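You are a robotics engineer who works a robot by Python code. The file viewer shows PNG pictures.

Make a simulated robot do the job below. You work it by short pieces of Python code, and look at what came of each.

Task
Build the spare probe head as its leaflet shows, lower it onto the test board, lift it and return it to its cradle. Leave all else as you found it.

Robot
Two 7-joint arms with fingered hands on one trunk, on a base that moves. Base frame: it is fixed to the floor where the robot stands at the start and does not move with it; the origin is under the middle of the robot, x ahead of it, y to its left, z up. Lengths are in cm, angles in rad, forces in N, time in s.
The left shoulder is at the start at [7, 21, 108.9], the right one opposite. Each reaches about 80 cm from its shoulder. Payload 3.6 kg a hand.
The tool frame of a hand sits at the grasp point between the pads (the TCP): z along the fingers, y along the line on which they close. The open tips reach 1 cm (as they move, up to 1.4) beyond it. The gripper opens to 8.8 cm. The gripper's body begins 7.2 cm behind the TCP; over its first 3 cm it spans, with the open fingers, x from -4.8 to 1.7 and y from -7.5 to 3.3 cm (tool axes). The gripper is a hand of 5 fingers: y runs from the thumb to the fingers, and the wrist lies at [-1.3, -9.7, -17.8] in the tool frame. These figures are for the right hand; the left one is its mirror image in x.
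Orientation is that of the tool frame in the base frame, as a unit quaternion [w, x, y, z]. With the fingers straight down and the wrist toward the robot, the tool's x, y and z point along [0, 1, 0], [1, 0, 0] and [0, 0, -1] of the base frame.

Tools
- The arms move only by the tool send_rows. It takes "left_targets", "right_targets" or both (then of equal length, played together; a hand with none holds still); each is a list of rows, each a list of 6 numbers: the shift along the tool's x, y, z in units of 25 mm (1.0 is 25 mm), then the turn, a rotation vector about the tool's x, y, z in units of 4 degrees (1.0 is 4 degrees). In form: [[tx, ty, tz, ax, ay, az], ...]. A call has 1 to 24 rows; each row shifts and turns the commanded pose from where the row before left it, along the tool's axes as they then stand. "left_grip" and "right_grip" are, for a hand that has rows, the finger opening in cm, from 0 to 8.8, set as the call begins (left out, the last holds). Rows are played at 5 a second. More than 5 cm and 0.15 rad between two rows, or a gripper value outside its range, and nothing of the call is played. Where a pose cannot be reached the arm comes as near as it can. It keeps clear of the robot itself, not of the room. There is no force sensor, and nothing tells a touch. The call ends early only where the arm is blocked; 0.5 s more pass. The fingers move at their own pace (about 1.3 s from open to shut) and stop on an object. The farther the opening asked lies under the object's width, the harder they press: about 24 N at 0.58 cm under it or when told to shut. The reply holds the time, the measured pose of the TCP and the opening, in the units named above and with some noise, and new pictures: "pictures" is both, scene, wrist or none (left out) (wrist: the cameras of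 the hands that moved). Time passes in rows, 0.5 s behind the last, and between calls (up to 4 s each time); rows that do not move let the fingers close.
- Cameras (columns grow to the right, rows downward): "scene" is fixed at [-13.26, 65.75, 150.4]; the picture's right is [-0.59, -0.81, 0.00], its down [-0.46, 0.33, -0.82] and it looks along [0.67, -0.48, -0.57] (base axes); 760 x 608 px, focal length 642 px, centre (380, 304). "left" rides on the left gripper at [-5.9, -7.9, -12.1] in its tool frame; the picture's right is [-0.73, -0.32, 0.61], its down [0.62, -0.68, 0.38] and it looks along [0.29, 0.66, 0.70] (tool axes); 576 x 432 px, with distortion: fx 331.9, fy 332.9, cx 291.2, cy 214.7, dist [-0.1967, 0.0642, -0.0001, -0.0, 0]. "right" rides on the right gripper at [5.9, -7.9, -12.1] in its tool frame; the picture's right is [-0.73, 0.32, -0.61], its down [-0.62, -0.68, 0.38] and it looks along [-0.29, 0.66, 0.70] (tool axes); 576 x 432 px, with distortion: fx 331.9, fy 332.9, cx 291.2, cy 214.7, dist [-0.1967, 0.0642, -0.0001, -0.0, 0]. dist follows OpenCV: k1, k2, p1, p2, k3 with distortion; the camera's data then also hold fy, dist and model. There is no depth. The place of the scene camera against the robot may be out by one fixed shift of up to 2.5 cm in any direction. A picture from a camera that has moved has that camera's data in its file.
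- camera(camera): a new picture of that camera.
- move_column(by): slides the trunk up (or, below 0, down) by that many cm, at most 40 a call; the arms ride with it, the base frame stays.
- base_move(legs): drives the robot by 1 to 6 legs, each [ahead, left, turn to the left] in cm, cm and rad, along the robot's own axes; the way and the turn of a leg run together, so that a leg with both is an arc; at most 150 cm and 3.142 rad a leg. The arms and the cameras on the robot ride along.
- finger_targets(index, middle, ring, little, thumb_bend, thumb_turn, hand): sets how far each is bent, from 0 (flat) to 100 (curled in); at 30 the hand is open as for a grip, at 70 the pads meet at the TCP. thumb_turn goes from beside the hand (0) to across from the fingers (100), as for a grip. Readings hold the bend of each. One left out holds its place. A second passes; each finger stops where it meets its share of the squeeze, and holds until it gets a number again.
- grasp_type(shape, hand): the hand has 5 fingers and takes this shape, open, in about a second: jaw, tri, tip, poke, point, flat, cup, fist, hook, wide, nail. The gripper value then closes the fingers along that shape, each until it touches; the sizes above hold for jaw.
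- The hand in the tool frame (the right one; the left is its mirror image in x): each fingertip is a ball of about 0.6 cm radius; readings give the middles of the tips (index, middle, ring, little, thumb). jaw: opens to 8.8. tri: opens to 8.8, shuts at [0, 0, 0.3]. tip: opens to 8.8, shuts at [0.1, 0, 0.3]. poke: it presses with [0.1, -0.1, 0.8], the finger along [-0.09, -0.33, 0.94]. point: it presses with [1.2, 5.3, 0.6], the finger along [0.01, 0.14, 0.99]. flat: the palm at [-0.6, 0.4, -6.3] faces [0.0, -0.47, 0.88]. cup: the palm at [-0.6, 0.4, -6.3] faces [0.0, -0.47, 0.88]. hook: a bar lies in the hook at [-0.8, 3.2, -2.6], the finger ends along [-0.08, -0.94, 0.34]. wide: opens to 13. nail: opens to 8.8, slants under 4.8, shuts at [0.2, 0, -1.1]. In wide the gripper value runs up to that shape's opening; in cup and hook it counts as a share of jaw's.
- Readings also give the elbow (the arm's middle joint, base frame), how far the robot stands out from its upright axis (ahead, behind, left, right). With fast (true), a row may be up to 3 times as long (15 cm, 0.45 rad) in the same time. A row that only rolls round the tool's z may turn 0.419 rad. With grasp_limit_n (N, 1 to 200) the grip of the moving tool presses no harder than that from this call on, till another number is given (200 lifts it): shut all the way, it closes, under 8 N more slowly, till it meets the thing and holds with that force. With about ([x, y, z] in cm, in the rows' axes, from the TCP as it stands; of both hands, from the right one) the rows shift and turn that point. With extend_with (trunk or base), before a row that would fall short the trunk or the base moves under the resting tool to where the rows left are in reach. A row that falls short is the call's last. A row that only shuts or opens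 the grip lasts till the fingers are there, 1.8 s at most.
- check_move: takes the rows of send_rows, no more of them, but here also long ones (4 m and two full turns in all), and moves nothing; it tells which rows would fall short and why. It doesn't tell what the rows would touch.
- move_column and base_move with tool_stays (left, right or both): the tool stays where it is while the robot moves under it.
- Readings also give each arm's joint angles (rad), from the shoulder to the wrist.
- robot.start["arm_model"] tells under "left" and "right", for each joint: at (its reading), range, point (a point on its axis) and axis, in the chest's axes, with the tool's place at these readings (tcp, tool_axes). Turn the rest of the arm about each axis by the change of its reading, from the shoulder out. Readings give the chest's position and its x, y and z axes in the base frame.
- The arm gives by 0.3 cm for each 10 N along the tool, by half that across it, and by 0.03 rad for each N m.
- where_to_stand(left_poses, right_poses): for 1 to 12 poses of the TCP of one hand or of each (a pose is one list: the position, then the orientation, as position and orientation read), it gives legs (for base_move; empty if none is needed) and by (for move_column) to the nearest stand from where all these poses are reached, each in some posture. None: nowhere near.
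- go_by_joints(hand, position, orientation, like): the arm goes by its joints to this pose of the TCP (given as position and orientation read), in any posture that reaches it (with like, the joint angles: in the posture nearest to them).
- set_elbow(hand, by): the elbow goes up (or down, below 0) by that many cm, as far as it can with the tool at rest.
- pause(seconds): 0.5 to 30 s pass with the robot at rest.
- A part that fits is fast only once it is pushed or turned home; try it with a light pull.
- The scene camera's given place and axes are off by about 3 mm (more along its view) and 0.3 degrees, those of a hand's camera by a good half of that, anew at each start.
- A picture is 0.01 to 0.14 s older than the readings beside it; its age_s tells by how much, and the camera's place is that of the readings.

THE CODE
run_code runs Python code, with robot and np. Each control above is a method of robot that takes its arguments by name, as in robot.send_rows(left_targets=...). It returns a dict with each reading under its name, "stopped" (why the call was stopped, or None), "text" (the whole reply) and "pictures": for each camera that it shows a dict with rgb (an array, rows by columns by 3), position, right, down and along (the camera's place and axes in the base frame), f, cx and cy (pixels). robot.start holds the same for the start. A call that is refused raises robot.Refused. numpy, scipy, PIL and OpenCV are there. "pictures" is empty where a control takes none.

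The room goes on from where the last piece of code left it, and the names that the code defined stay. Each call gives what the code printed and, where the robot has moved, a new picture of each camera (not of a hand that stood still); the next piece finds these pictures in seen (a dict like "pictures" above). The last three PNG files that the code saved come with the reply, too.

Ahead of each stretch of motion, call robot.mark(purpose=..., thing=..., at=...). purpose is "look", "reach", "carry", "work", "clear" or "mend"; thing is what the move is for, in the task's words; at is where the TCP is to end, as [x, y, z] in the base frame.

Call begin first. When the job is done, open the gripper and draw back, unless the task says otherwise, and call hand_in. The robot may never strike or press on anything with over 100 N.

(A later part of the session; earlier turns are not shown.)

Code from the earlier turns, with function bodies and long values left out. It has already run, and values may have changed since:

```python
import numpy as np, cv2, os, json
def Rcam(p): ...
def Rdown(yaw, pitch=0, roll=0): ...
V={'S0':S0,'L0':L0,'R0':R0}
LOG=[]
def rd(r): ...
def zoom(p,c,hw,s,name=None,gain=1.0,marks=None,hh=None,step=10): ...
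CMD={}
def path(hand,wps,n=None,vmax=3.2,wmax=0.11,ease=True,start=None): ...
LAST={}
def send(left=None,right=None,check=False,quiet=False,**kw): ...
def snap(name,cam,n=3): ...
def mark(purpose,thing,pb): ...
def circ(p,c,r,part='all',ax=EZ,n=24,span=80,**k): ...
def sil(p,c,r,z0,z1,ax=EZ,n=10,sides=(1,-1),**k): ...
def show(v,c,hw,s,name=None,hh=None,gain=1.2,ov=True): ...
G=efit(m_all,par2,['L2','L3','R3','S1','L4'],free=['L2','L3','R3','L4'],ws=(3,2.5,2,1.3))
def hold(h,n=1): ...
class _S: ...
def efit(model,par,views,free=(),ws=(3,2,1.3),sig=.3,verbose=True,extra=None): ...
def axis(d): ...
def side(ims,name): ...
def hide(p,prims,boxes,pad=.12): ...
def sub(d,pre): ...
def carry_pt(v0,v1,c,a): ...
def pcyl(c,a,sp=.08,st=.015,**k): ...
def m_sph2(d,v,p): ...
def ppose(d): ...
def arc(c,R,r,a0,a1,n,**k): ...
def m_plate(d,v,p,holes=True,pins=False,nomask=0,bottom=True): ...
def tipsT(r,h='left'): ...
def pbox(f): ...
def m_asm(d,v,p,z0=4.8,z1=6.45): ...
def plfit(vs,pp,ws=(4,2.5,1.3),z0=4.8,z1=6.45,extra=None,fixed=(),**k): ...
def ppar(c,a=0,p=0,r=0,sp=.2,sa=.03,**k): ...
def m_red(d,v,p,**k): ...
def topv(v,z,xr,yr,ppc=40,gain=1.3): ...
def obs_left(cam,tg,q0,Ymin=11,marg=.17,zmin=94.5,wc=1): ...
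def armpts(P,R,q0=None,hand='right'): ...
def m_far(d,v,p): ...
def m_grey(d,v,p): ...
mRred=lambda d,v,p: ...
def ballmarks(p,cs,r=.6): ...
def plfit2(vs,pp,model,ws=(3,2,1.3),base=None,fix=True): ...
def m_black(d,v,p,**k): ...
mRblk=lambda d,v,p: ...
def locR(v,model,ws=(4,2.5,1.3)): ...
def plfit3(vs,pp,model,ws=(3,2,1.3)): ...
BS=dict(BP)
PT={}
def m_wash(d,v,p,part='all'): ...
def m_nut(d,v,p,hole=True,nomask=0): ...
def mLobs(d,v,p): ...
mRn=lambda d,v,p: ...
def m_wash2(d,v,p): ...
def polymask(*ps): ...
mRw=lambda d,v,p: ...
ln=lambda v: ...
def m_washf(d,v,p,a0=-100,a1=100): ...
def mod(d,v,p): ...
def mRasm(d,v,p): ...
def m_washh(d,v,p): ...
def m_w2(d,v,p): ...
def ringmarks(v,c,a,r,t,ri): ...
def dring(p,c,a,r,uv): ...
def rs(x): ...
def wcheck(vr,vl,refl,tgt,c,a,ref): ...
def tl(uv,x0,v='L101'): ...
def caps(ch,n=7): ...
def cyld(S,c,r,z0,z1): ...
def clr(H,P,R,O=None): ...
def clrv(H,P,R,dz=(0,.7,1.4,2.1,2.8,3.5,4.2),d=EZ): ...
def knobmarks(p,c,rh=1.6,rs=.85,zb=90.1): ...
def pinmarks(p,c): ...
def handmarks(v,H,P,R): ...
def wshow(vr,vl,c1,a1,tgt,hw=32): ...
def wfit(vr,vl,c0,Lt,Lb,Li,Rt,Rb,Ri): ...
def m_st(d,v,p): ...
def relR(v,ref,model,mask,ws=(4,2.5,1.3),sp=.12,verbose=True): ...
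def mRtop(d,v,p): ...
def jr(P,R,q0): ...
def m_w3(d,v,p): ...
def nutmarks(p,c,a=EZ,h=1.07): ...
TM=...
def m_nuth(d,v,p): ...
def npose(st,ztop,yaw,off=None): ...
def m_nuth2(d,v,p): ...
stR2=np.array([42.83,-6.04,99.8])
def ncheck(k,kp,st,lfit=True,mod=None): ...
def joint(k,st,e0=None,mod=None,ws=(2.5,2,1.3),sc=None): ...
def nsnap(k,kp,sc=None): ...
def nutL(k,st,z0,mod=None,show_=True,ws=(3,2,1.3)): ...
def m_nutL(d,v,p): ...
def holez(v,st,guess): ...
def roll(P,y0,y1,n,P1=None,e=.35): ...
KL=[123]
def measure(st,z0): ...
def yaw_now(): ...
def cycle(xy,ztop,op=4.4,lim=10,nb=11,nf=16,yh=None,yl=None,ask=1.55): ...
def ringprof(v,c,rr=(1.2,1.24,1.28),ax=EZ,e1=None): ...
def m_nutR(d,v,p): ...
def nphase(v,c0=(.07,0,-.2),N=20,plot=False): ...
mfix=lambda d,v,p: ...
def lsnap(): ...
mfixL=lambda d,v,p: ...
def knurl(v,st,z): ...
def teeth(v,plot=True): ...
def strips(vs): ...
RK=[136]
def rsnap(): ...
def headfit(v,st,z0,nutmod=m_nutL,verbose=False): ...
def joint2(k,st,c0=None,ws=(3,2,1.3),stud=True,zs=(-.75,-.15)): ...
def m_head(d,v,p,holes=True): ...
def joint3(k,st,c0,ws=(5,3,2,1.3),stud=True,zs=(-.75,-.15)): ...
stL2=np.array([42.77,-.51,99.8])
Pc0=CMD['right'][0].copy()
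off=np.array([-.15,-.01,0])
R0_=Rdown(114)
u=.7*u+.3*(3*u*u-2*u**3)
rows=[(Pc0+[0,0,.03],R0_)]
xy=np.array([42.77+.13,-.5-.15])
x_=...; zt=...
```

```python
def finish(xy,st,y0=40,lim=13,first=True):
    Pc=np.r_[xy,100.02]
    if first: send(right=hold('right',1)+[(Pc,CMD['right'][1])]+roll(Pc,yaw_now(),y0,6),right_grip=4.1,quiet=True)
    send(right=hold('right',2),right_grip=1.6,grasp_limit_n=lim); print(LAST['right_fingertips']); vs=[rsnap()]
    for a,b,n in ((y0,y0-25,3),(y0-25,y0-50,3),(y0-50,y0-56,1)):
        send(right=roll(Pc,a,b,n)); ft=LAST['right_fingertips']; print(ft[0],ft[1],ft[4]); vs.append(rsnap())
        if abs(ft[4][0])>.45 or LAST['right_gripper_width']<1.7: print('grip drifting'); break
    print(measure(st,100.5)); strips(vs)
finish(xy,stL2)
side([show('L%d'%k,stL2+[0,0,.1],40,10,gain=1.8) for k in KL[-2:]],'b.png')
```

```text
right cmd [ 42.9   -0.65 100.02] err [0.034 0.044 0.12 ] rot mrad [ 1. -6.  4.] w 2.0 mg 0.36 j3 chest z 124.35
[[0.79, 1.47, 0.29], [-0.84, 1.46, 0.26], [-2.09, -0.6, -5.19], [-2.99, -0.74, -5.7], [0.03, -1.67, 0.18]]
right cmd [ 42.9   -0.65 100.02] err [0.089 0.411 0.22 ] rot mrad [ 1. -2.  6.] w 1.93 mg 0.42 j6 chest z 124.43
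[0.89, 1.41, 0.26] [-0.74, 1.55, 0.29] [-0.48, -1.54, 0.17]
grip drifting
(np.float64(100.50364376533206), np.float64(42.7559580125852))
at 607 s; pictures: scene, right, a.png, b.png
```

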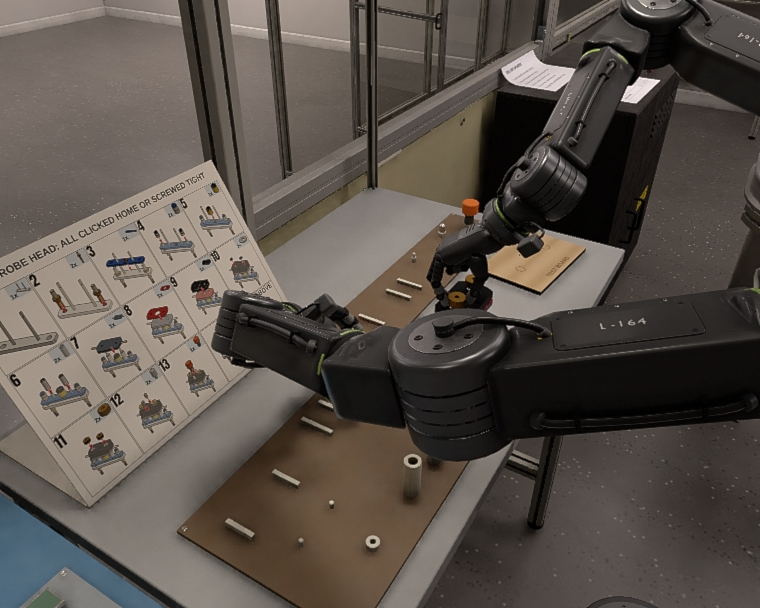

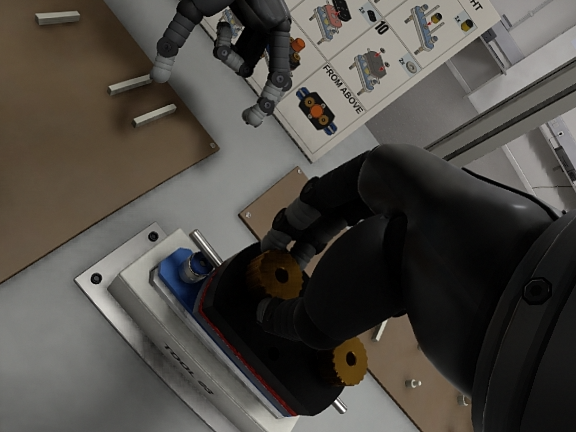

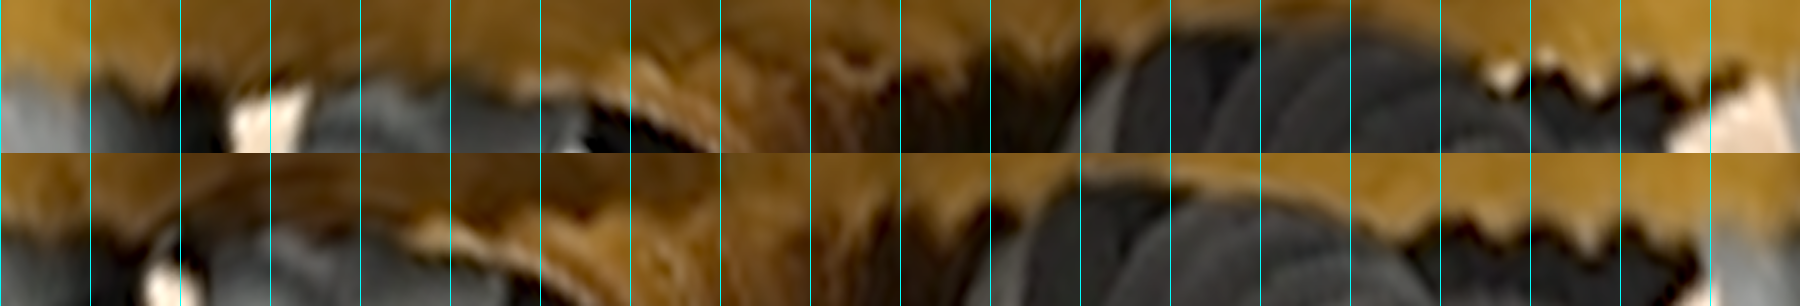

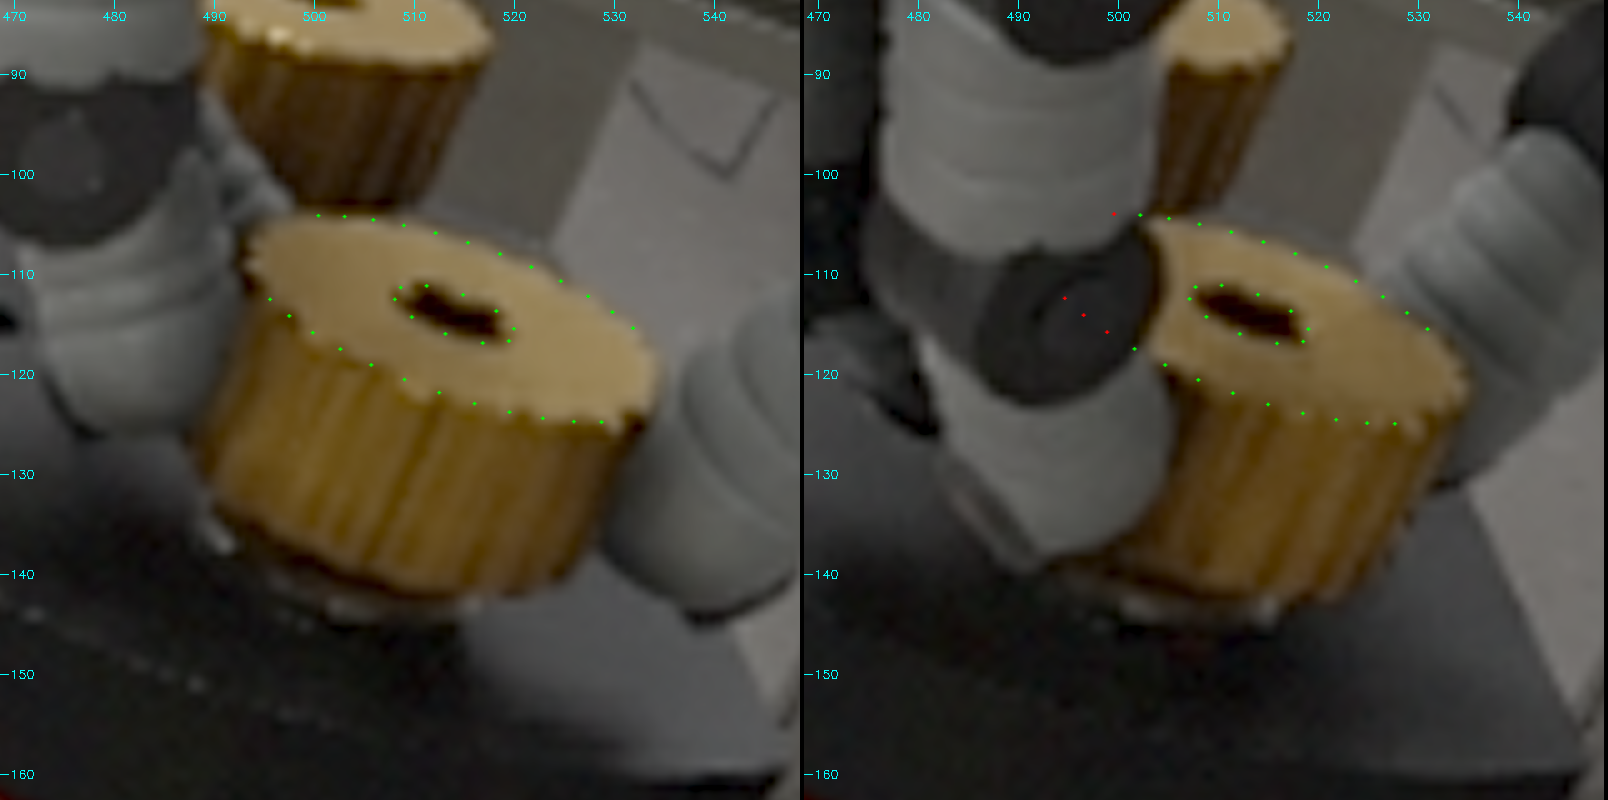

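```python
Pc=np.r_[xy,100.02]; vs=['Rq%d'%(RK[-1]-1),'Rq%d'%RK[-1]]
for a,b,n in ((15,7,1),(7,-1,1),(-1,-9,1)):
    send(right=roll(Pc,a,b,n)); ft=LAST['right_fingertips']; print(ft[0],ft[1],ft[4]); vs.append(rsnap())
    if abs(ft[4][0])>.75 or ft[4][0]>.25 or LAST['right_gripper_width']<1.65: print('grip drifting'); break
print(measure(stL2,100.5)); strips(vs)
```

```text
right cmd [ 42.9   -0.65 100.02] err [0.1   0.125 0.32 ] rot mrad [ 2.  1. 11.] w 1.81 mg 0.32 j6 chest z 124.43
[0.86, 1.48, 0.3] [-0.74, 1.35, 0.33] [-0.31, -1.65, 0.24]
right cmd [ 42.9   -0.65 100.02] err [-0.014 -0.098  0.19 ] rot mrad [-1.  2.  7.] w 1.87 mg 0.22 j6 chest z 124.55
[0.86, 1.48, 0.3] [-0.83, 1.34, 0.29] [-0.18, -1.78, 0.15]
right cmd [ 42.9   -0.65 100.02] err [-0.006 -0.156  0.2  ] rot mrad [1. 3. 6.] w 1.84 mg 0.14 j6 chest z 124.33
[0.86, 1.48, 0.3] [-0.81, 1.16, 0.18] [-0.35, -1.6, 0.18]
(np.float64(100.5218550490437), np.float64(42.72502747883271))
at 609 s; pictures: scene, right, a.png
```

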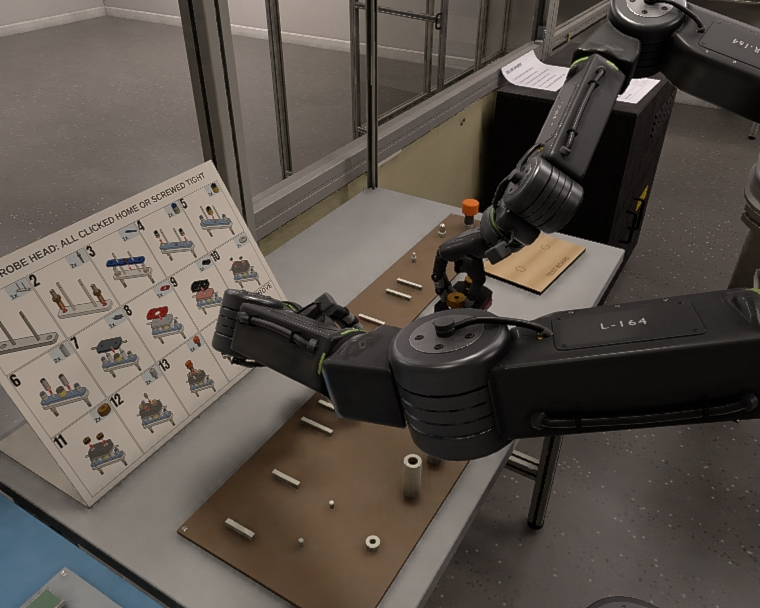

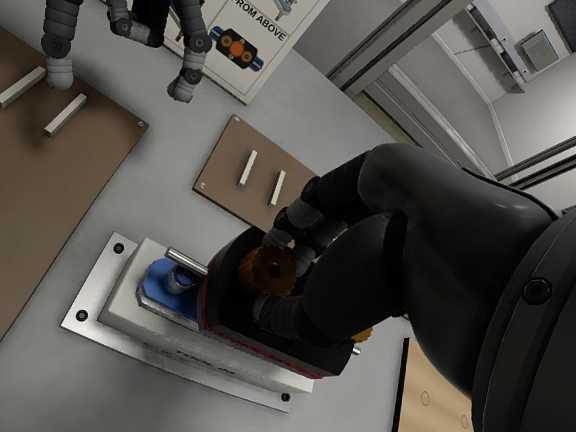

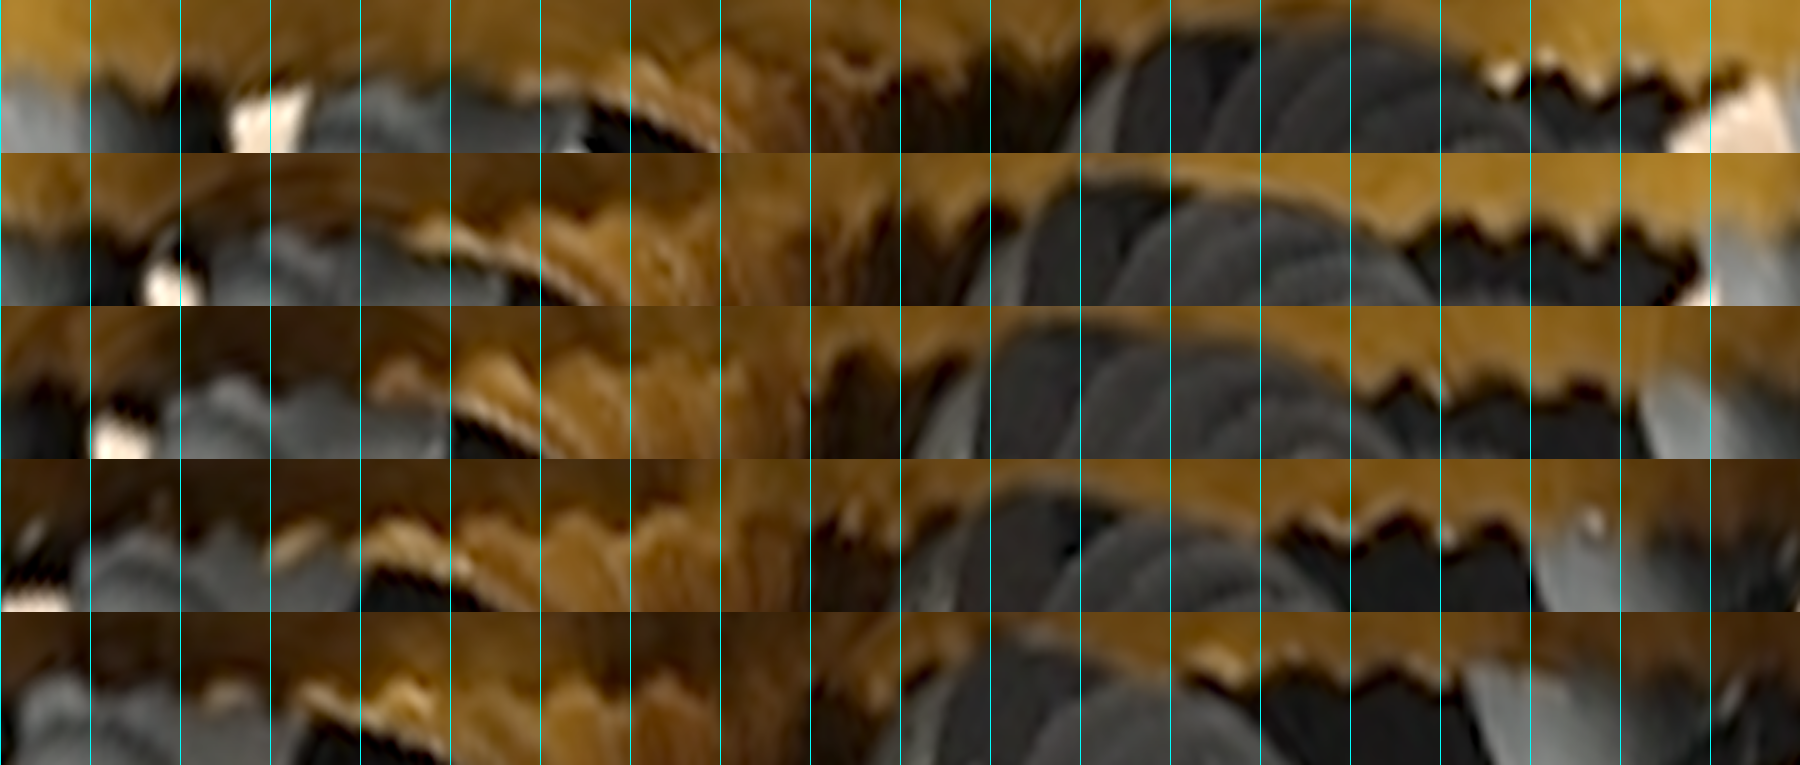

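```python
xyR=np.array([42.97,-6.2]); P0,Rc=CMD['right']
mark('reach','thumb nut',np.r_[xyR,100.05])
pp=hold('right',1)+path('right',[(np.array([42.94,-3.4,100.3]),Rdown(0)),(np.r_[xyR+[0,.4],100.15],Rdown(12)),(np.r_[xyR,100.05],Rdown(36))],n=10)
send(right=pp,right_grip=4.5)
l=lsnap(); v=rsnap()
side([zoom(V[l],(500,120),60,7,gain=1.6,step=20),zoom(V[v],(250,260),70,6,gain=1.6,step=20)],'b.png')
```

```text
right cmd [ 42.97  -6.2  100.05] err [0.046 0.144 0.22 ] rot mrad [-4.  1.  5.] w 4.49 mg 0.35 j3 chest z 124.41
at 613 s; pictures: scene, right, b.png
```

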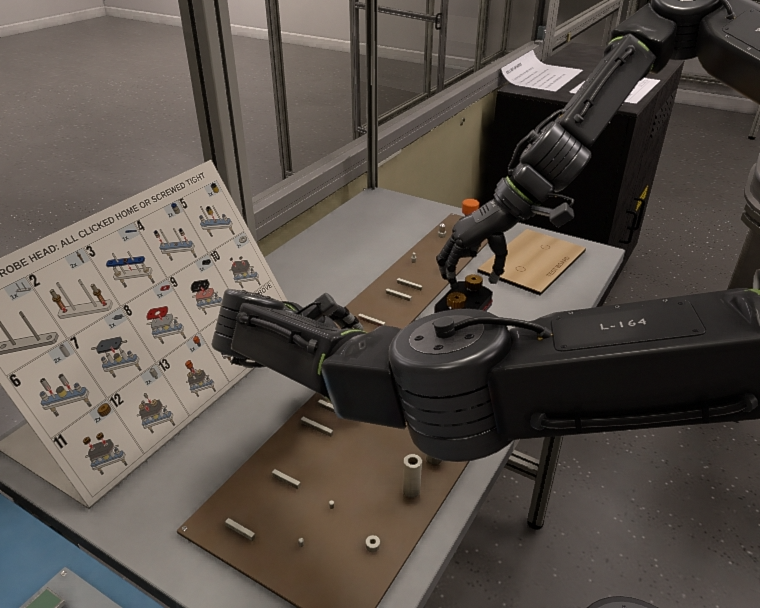

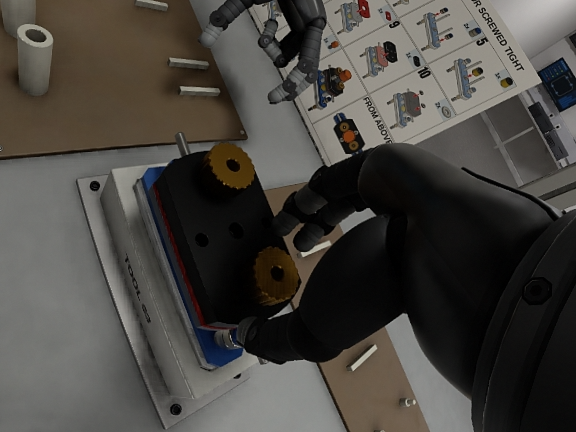

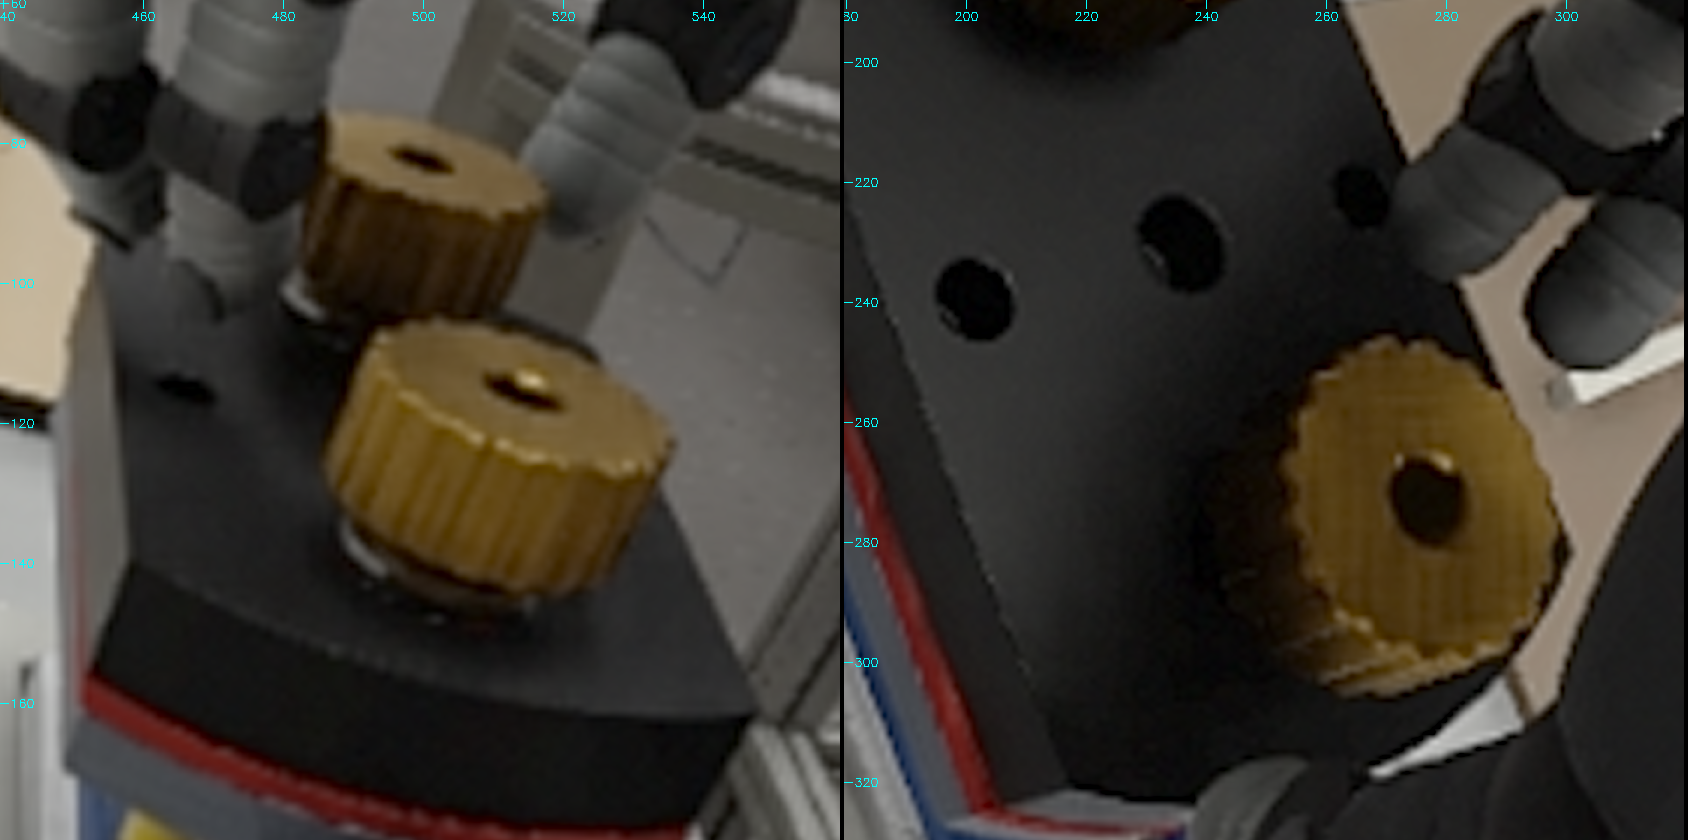

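```python
Pc=CMD['right'][0]+Rdown(36)@[.1,0,0]
mark('work','thumb nut',Pc)
send(right=[(Pc,Rdown(36))]*3,right_grip=1.6,grasp_limit_n=13); print(LAST['right_fingertips']); vs=[rsnap()]
for a,b,n in ((36,13,3),(13,5,1),(5,-3,1),(-3,-11,1)):
    send(right=roll(Pc,a,b,n)); ft=LAST['right_fingertips']; print(ft[0],ft[1],ft[4]); vs.append(rsnap())
    if abs(ft[4][0])>.75 or ft[4][0]>.28 or LAST['right_gripper_width']<1.65: print('grip drifting'); break
print(measure(stR2,100.5)); strips(vs)
```

```text
right cmd [ 42.911  -6.119 100.05 ] err [-0.069  0.114  0.09 ] rot mrad [-4.  1.  3.] w 2.19 mg 0.35 j3 chest z 124.41
[[0.69, 1.51, 0.28], [-0.74, 1.39, 0.24], [-2.14, -0.58, -4.91], [-2.95, -0.72, -5.39], [0.01, -1.7, 0.25]]
right cmd [ 42.911  -6.119 100.05 ] err [-0.098  0.148  0.09 ] rot mrad [ 3. -3. 10.] w 1.88 mg 0.41 j6 chest z 124.41
[0.85, 1.42, 0.27] [-0.64, 1.45, 0.32] [-0.43, -1.75, 0.14]
right cmd [ 42.911  -6.119 100.05 ] err [0.14 0.07 0.12] rot mrad [ 4. -2. 11.] w 1.87 mg 0.30 j6 chest z 124.55
[0.85, 1.42, 0.27] [-0.75, 1.35, 0.19] [-0.43, -1.75, 0.14]
right cmd [ 42.911  -6.119 100.05 ] err [0.093 0.166 0.08 ] rot mrad [ 3. -1. 11.] w 1.9 mg 0.19 j6 chest z 124.56
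[0.85, 1.42, 0.27] [-0.8, 1.37, 0.22] [-0.15, -1.7, 0.24]
right cmd [ 42.911  -6.119 100.05 ] err [0.003 0.236 0.19 ] rot mrad [-3. -4. 13.] w 1.92 mg 0.14 j6 chest z 124.54
[0.83, 1.34, 0.32] [-0.8, 1.6, 0.12] [0.24, -1.68, 0.22]
(np.float64(100.5146331522431), np.float64(42.75070564865638))
at 618 s; pictures: scene, right, a.png
```

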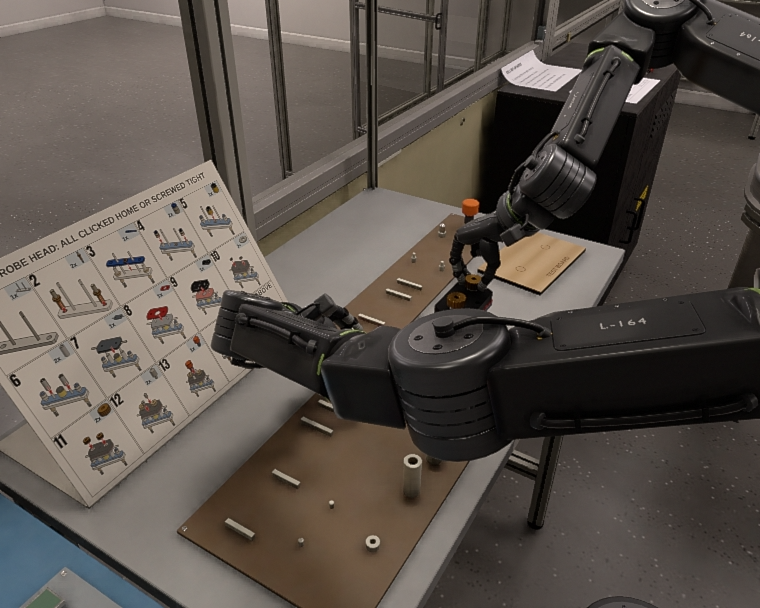

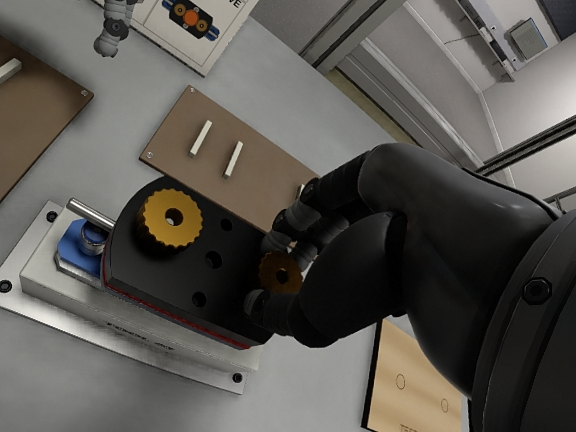

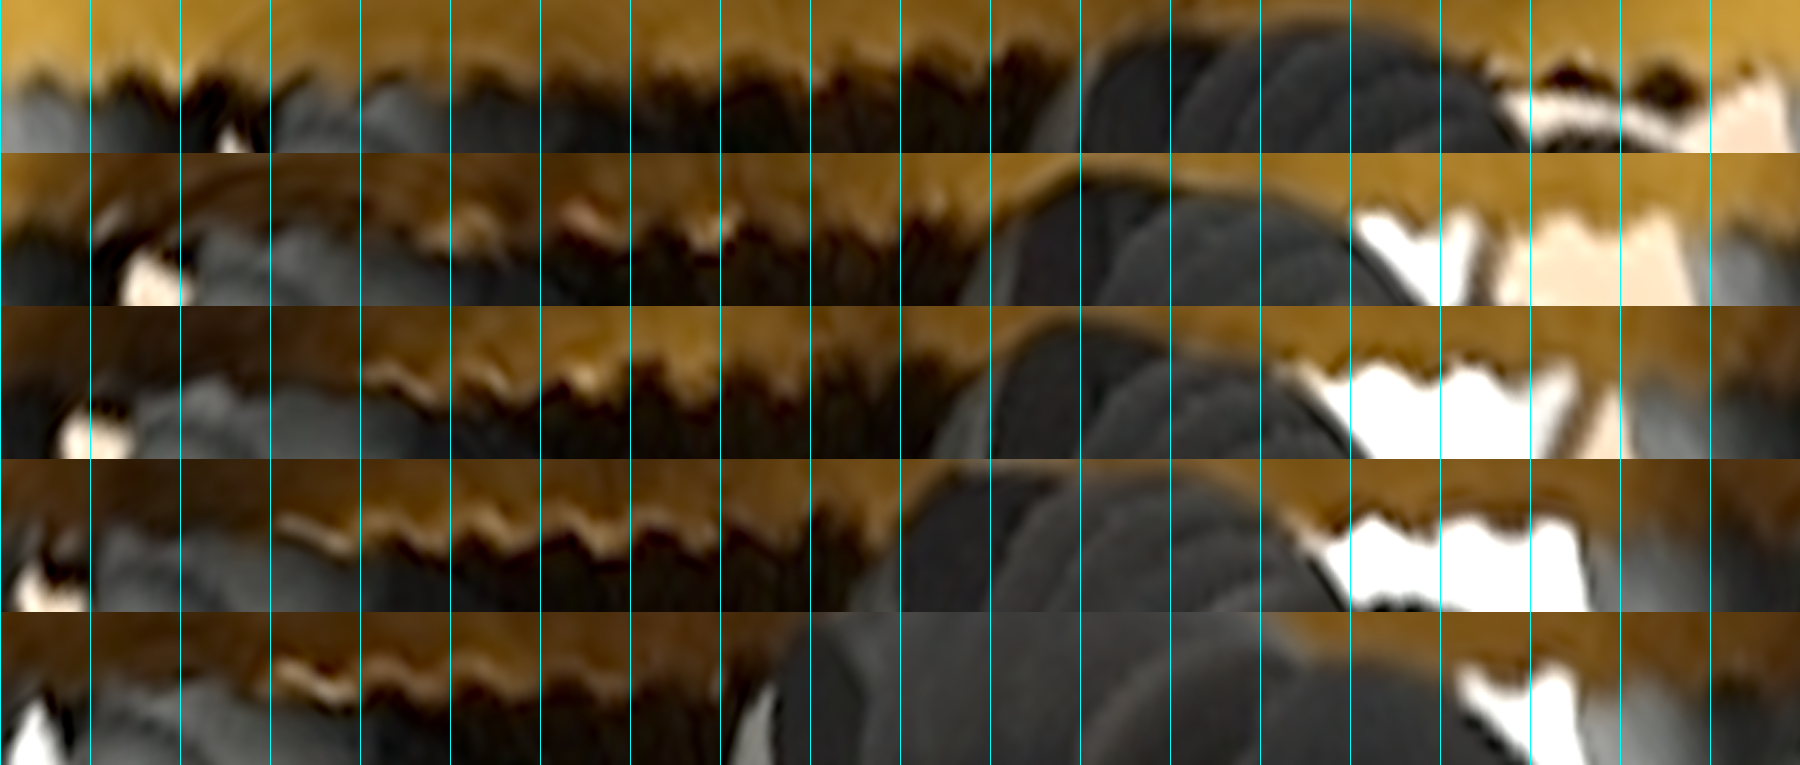

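```python
P0,Rc=CMD['right']; T=(P0+[1.5,-3,5],Rdown(0))
mark('clear','thumb nut',T[0])
send(right=hold('right',1)+path('right',[(P0+[0,0,2.4],Rc),T],n=6),right_grip=4.3)
snap('R160','right'); l=lsnap(); print(l)
def m_pin(d,v,p,holder=True):
    c=np.array([d['x'],d['y'],d['z']]); a=axis(d); k=dict(nomask=1)
    o=[circ(p,c,d['rt'],ax=a,n=8,wt=.5,**k),circ(p,c-a*d['hc'],d['r'],ax=a,n=18,**k),sil(p,c,d['r'],-d['hb']+.3,-d['hc']-.1,ax=a,n=6,**k),circ(p,c-a*d['hb'],d['r'],'front',ax=a,n=8,span=60,wt=.5,**k)]
    if holder: o+=[circ(p,np.array([d['x'],d['y'],d['zh']]),d['rh'],'front',n=12,span=100,**k),sil(p,np.array([d['x'],d['y'],0]),d['rh'],86.8,87.5,n=4,**k)]
    return o
pk=dict(rt=(.18,.05),hc=(.5,.15),r=(.57,.05),hb=(1.8,.2),zh=(87.7,.15),rh=(.78,.05))
PN={}
for nm,vs in (('p2',['R109','R111','R112','R150']),('p1',['R109','R110','R111','R150'])):
    c=PT[nm]; PN[nm]=efit(m_pin,dict(x=(c[0],.1),y=(c[1],.1),z=(89.52,.1),tx=(0,.01),ty=(0,.01),**pk),vs,ws=(3,2,1.3))
    side([show(v,c-[0,0,1.3],32,7,gain=1.5) for v in vs],nm+'.png')
```

```text
right cmd [ 44.411  -9.119 105.05 ] err [0.003 0.152 0.12 ] rot mrad [ 3.  2. -0.] w 4.32 mg 0.32 j6 chest z 124.67
L169
R109 n63 med0.43 | R111 n63 med0.28 | R112 n58 med0.33 | R150 n49 med0.31
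  x=57.580(5) y=-38.181(6) z=89.460(15) tx=0.007(5) ty=-0.009(5) rt=0.203(6) hc=0.412(13) r=0.583(3) hb=1.814(23) zh=87.543(13) rh=0.800(3)
R109 n65 med0.28 | R110 n64 med0.23 | R111 n65 med0.31 | R150 n65 med0.27
  x=63.621(7) y=-38.138(5) z=89.412(12) tx=0.010(6) ty=-0.012(5) rt=0.187(8) hc=0.367(11) r=0.591(2) hb=1.756(16) zh=87.543(10) rh=0.807(3)
at 621 s; pictures: scene, right, p2.png, p1.png
```

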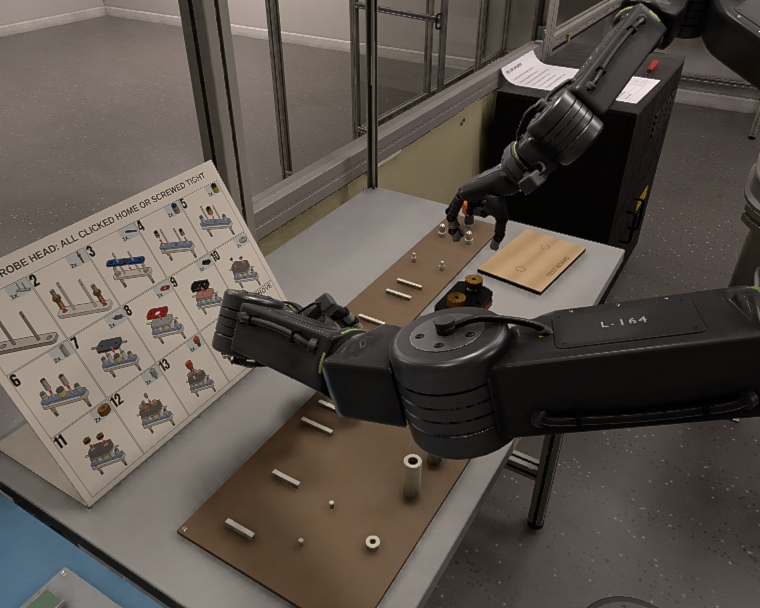

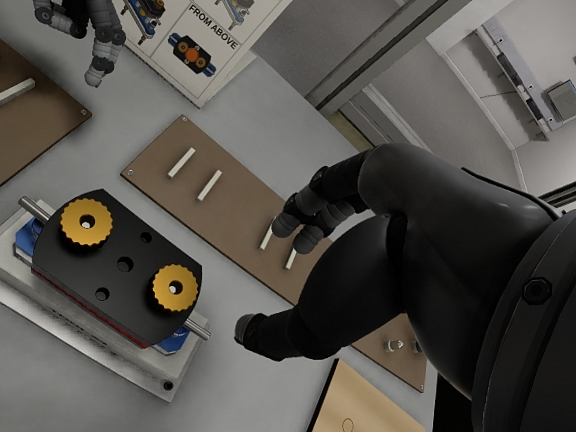

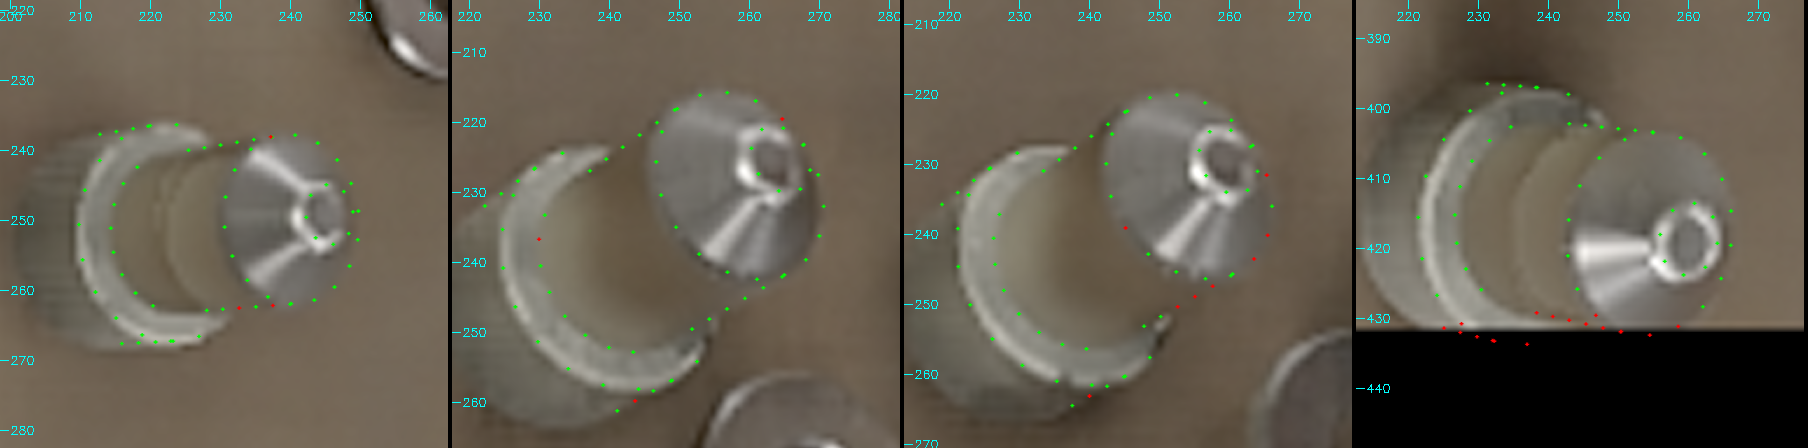

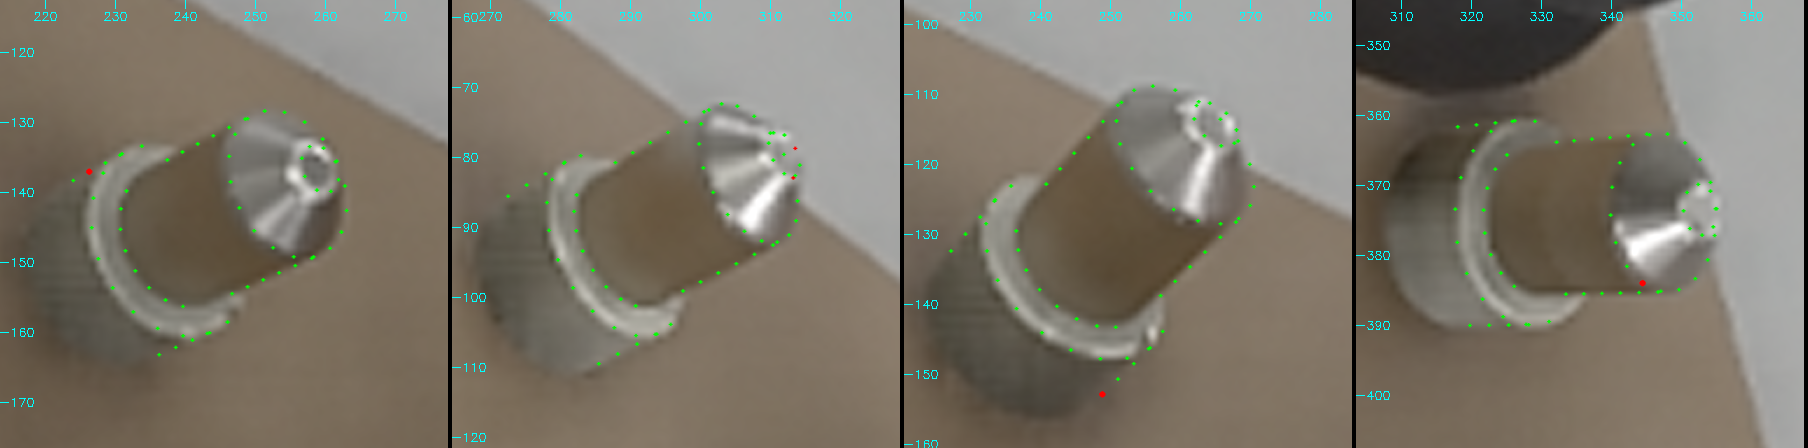

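```python
print([(h,l[h+'_gripper_width'],l[h+'_fingertips'][0],l[h+'_fingertips'][4]) for l in LOG for h in ('right',) if l.get(h+'_shape')=='tip'][:14])
NL=dict(x=42.75,y=-.47,z=100.5,tx=0,ty=0,r=1.268,h=1.12,ri=.36); NR=dict(NL,x=42.82,y=-6.07)
def nutbox(N): return (np.array([N['x'],N['y'],N['z']-.75]),np.eye(3),(1.1,1.1,.8))
def m_top(d,v,p):
    B=dict(BS); B.update(sub(d,'b_')); A=dict(NL); A.update(sub(d,'l_')); C=dict(NR); C.update(sub(d,'r_'))
    o=hide(p,m_black(B,v,p,holes=False),[nutbox(A),nutbox(C)])
    for N in (A,C):
        c=np.array([N['x'],N['y'],N['z']]); o+=hide(p,[circ(p,c,1.268,n=24),circ(p,c,.36,n=8,wt=.5),sil(p,c,1.268,-1,-.15,n=4)],[nutbox(A)] if N is C else [])
    return o
def ptop(sp=.08):
    par={'b_'+k:x for k,x in ppar([BS['x'],BS['y'],BS['z']],a=BS['a'],sp=sp,sa=.02).items()}; par['b_z']=(BS['z'],.03); par['b_p']=(0,.003); par['b_r']=(0,.003)
    for pre,N in (('l_',NL),('r_',NR)): par.update({pre+'x':(N['x'],sp),pre+'y':(N['y'],sp),pre+'z':(N['z'],.03)})
    return par
V['R160']['mask']=TM; efit(mfix,{k:(x,0) for k,x in G.items()},['R160'],free=['R160'],ws=(6,4,2.5,1.3))
for v in ['R160',l]: V[v]['prior']=(V[v]['position'].copy(),Rcam(V[v])); V[v]['sp']=.1; V[v]['sr']=.003
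d=efit(lambda d,v,p:m_top(d,v,p)+mfix(G,v,p),ptop(),['R160',l],free=['R160',l],ws=(4,2.5,1.3))
BS.update(sub(d,'b_')); NL.update(sub(d,'l_')); NR.update(sub(d,'r_'))
c,Rb=ppose(BS); hF=c+Rb@[BS['pd'],0,0]; hN=c-Rb@[BS['pd'],0,0]; print(c,hF,hN)
side([show('R160',c,100,4.5,gain=1.6),show(l,c,62,7.2,gain=1.6)],'a.png')
side([show('R160',c,45,10,gain=2.2,ov=False)],'b.png')
```

```text
[]
R160 n78 med0.11
   R160 dpose [-0.071 -0.046  0.113] [ 0.2  0.9 -2.5]
R160 n242 med0.24 | L169 n248 med0.15
  b_x=42.825(11) b_y=-3.219(10) b_z=98.674(11) b_a=-0.002(1) b_p=0.003(2) b_r=0.004(1) l_x=42.774(13) l_y=-0.415(13) l_z=100.509(12) r_x=42.756(13) r_y=-6.009(13) r_z=100.473(12)
   R160 dpose [-0.018  0.009 -0.004] [-0.2 -0.7 -0.3]
   L169 dpose [-0.049 -0.02  -0.057] [-0.5 -1.1  0.5]
[42.825 -3.219 98.674] [44.869 -3.224 98.668] [40.78  -3.215 98.68 ]
at 621 s; pictures: a.png, b.png
```

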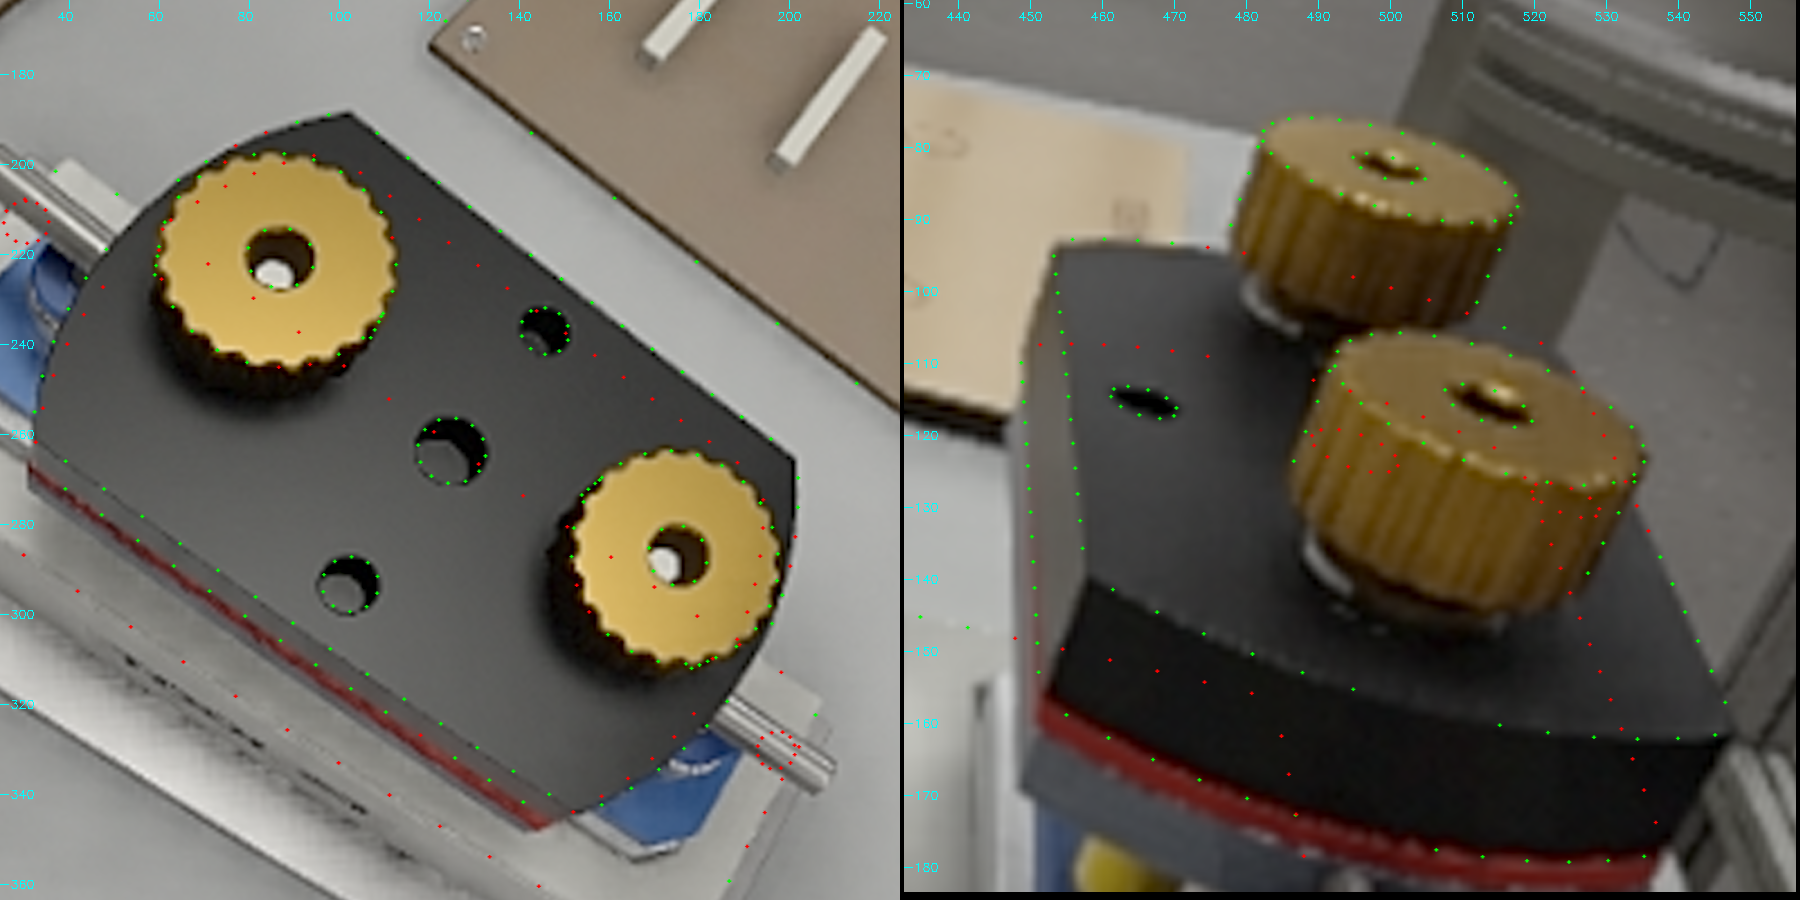

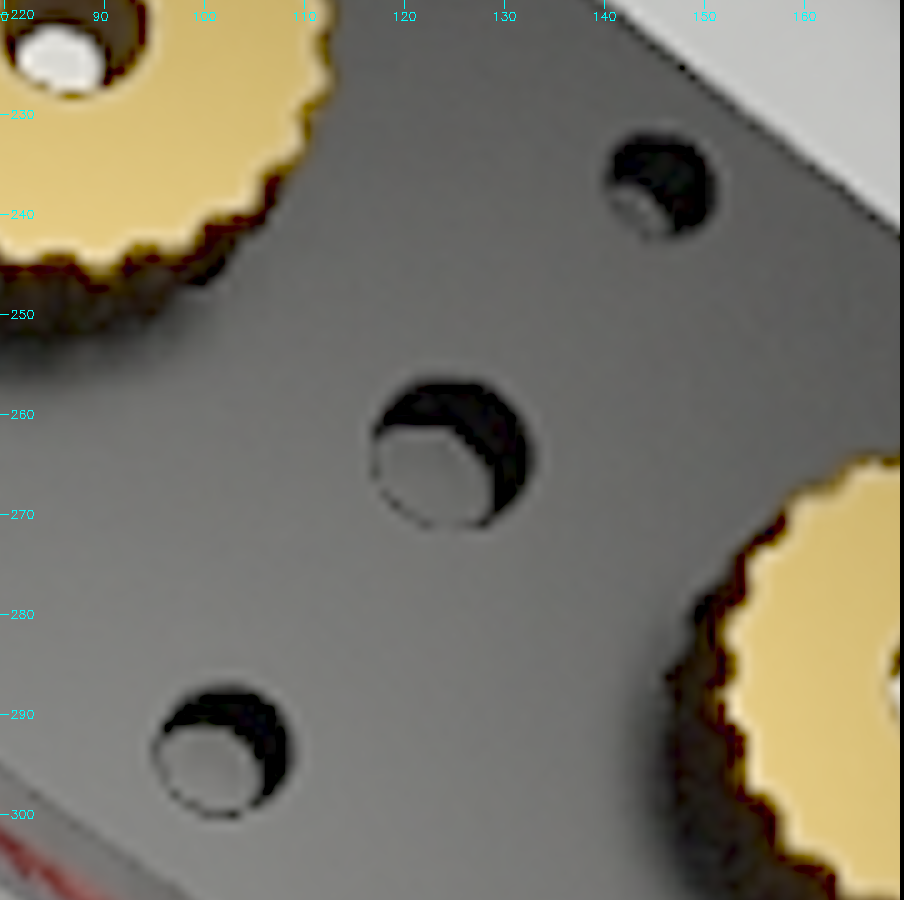

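```python
Rp_=Rdown(15); pc=np.array([PN['p2']['x'],PN['p2']['y'],89.45])
Pg=np.r_[pc[:2],88.9]-Rp_@[.12,0,0]; hov=Pg+[.1,-.08,1.5]
mark('reach','pin',Pg)
r=robot.grasp_type(shape='tip',hand='right'); LAST.update(rd(r))
pp=path('right',[(np.array([51,-23,101.5]),Rdown(8)),(hov+[-.3,.6,4],Rp_),(hov,Rp_)],n=16)
send(right=pp,right_grip=2.6,grasp_limit_n=10); print(LAST['right_fingertips'])
snap('R170','right'); l=lsnap()
side([V['R170']['rgb'],show(l,pc+[0,0,1],40,10,ov=False,gain=1.5)],'a.png')
```

```text
right cmd [ 57.711 -38.377  90.4  ] err [0.329 0.212 0.12 ] rot mrad [3. 3. 2.] w 2.66 mg 0.53 j3 chest z 124.44
[[0.01, 1.86, 0.33], [-0.76, -0.21, -3.93], [-2.08, -0.59, -4.63], [-2.98, -0.7, -5.19], [0.04, -1.88, 0.26]]
at 626 s; pictures: scene, right, a.png
```

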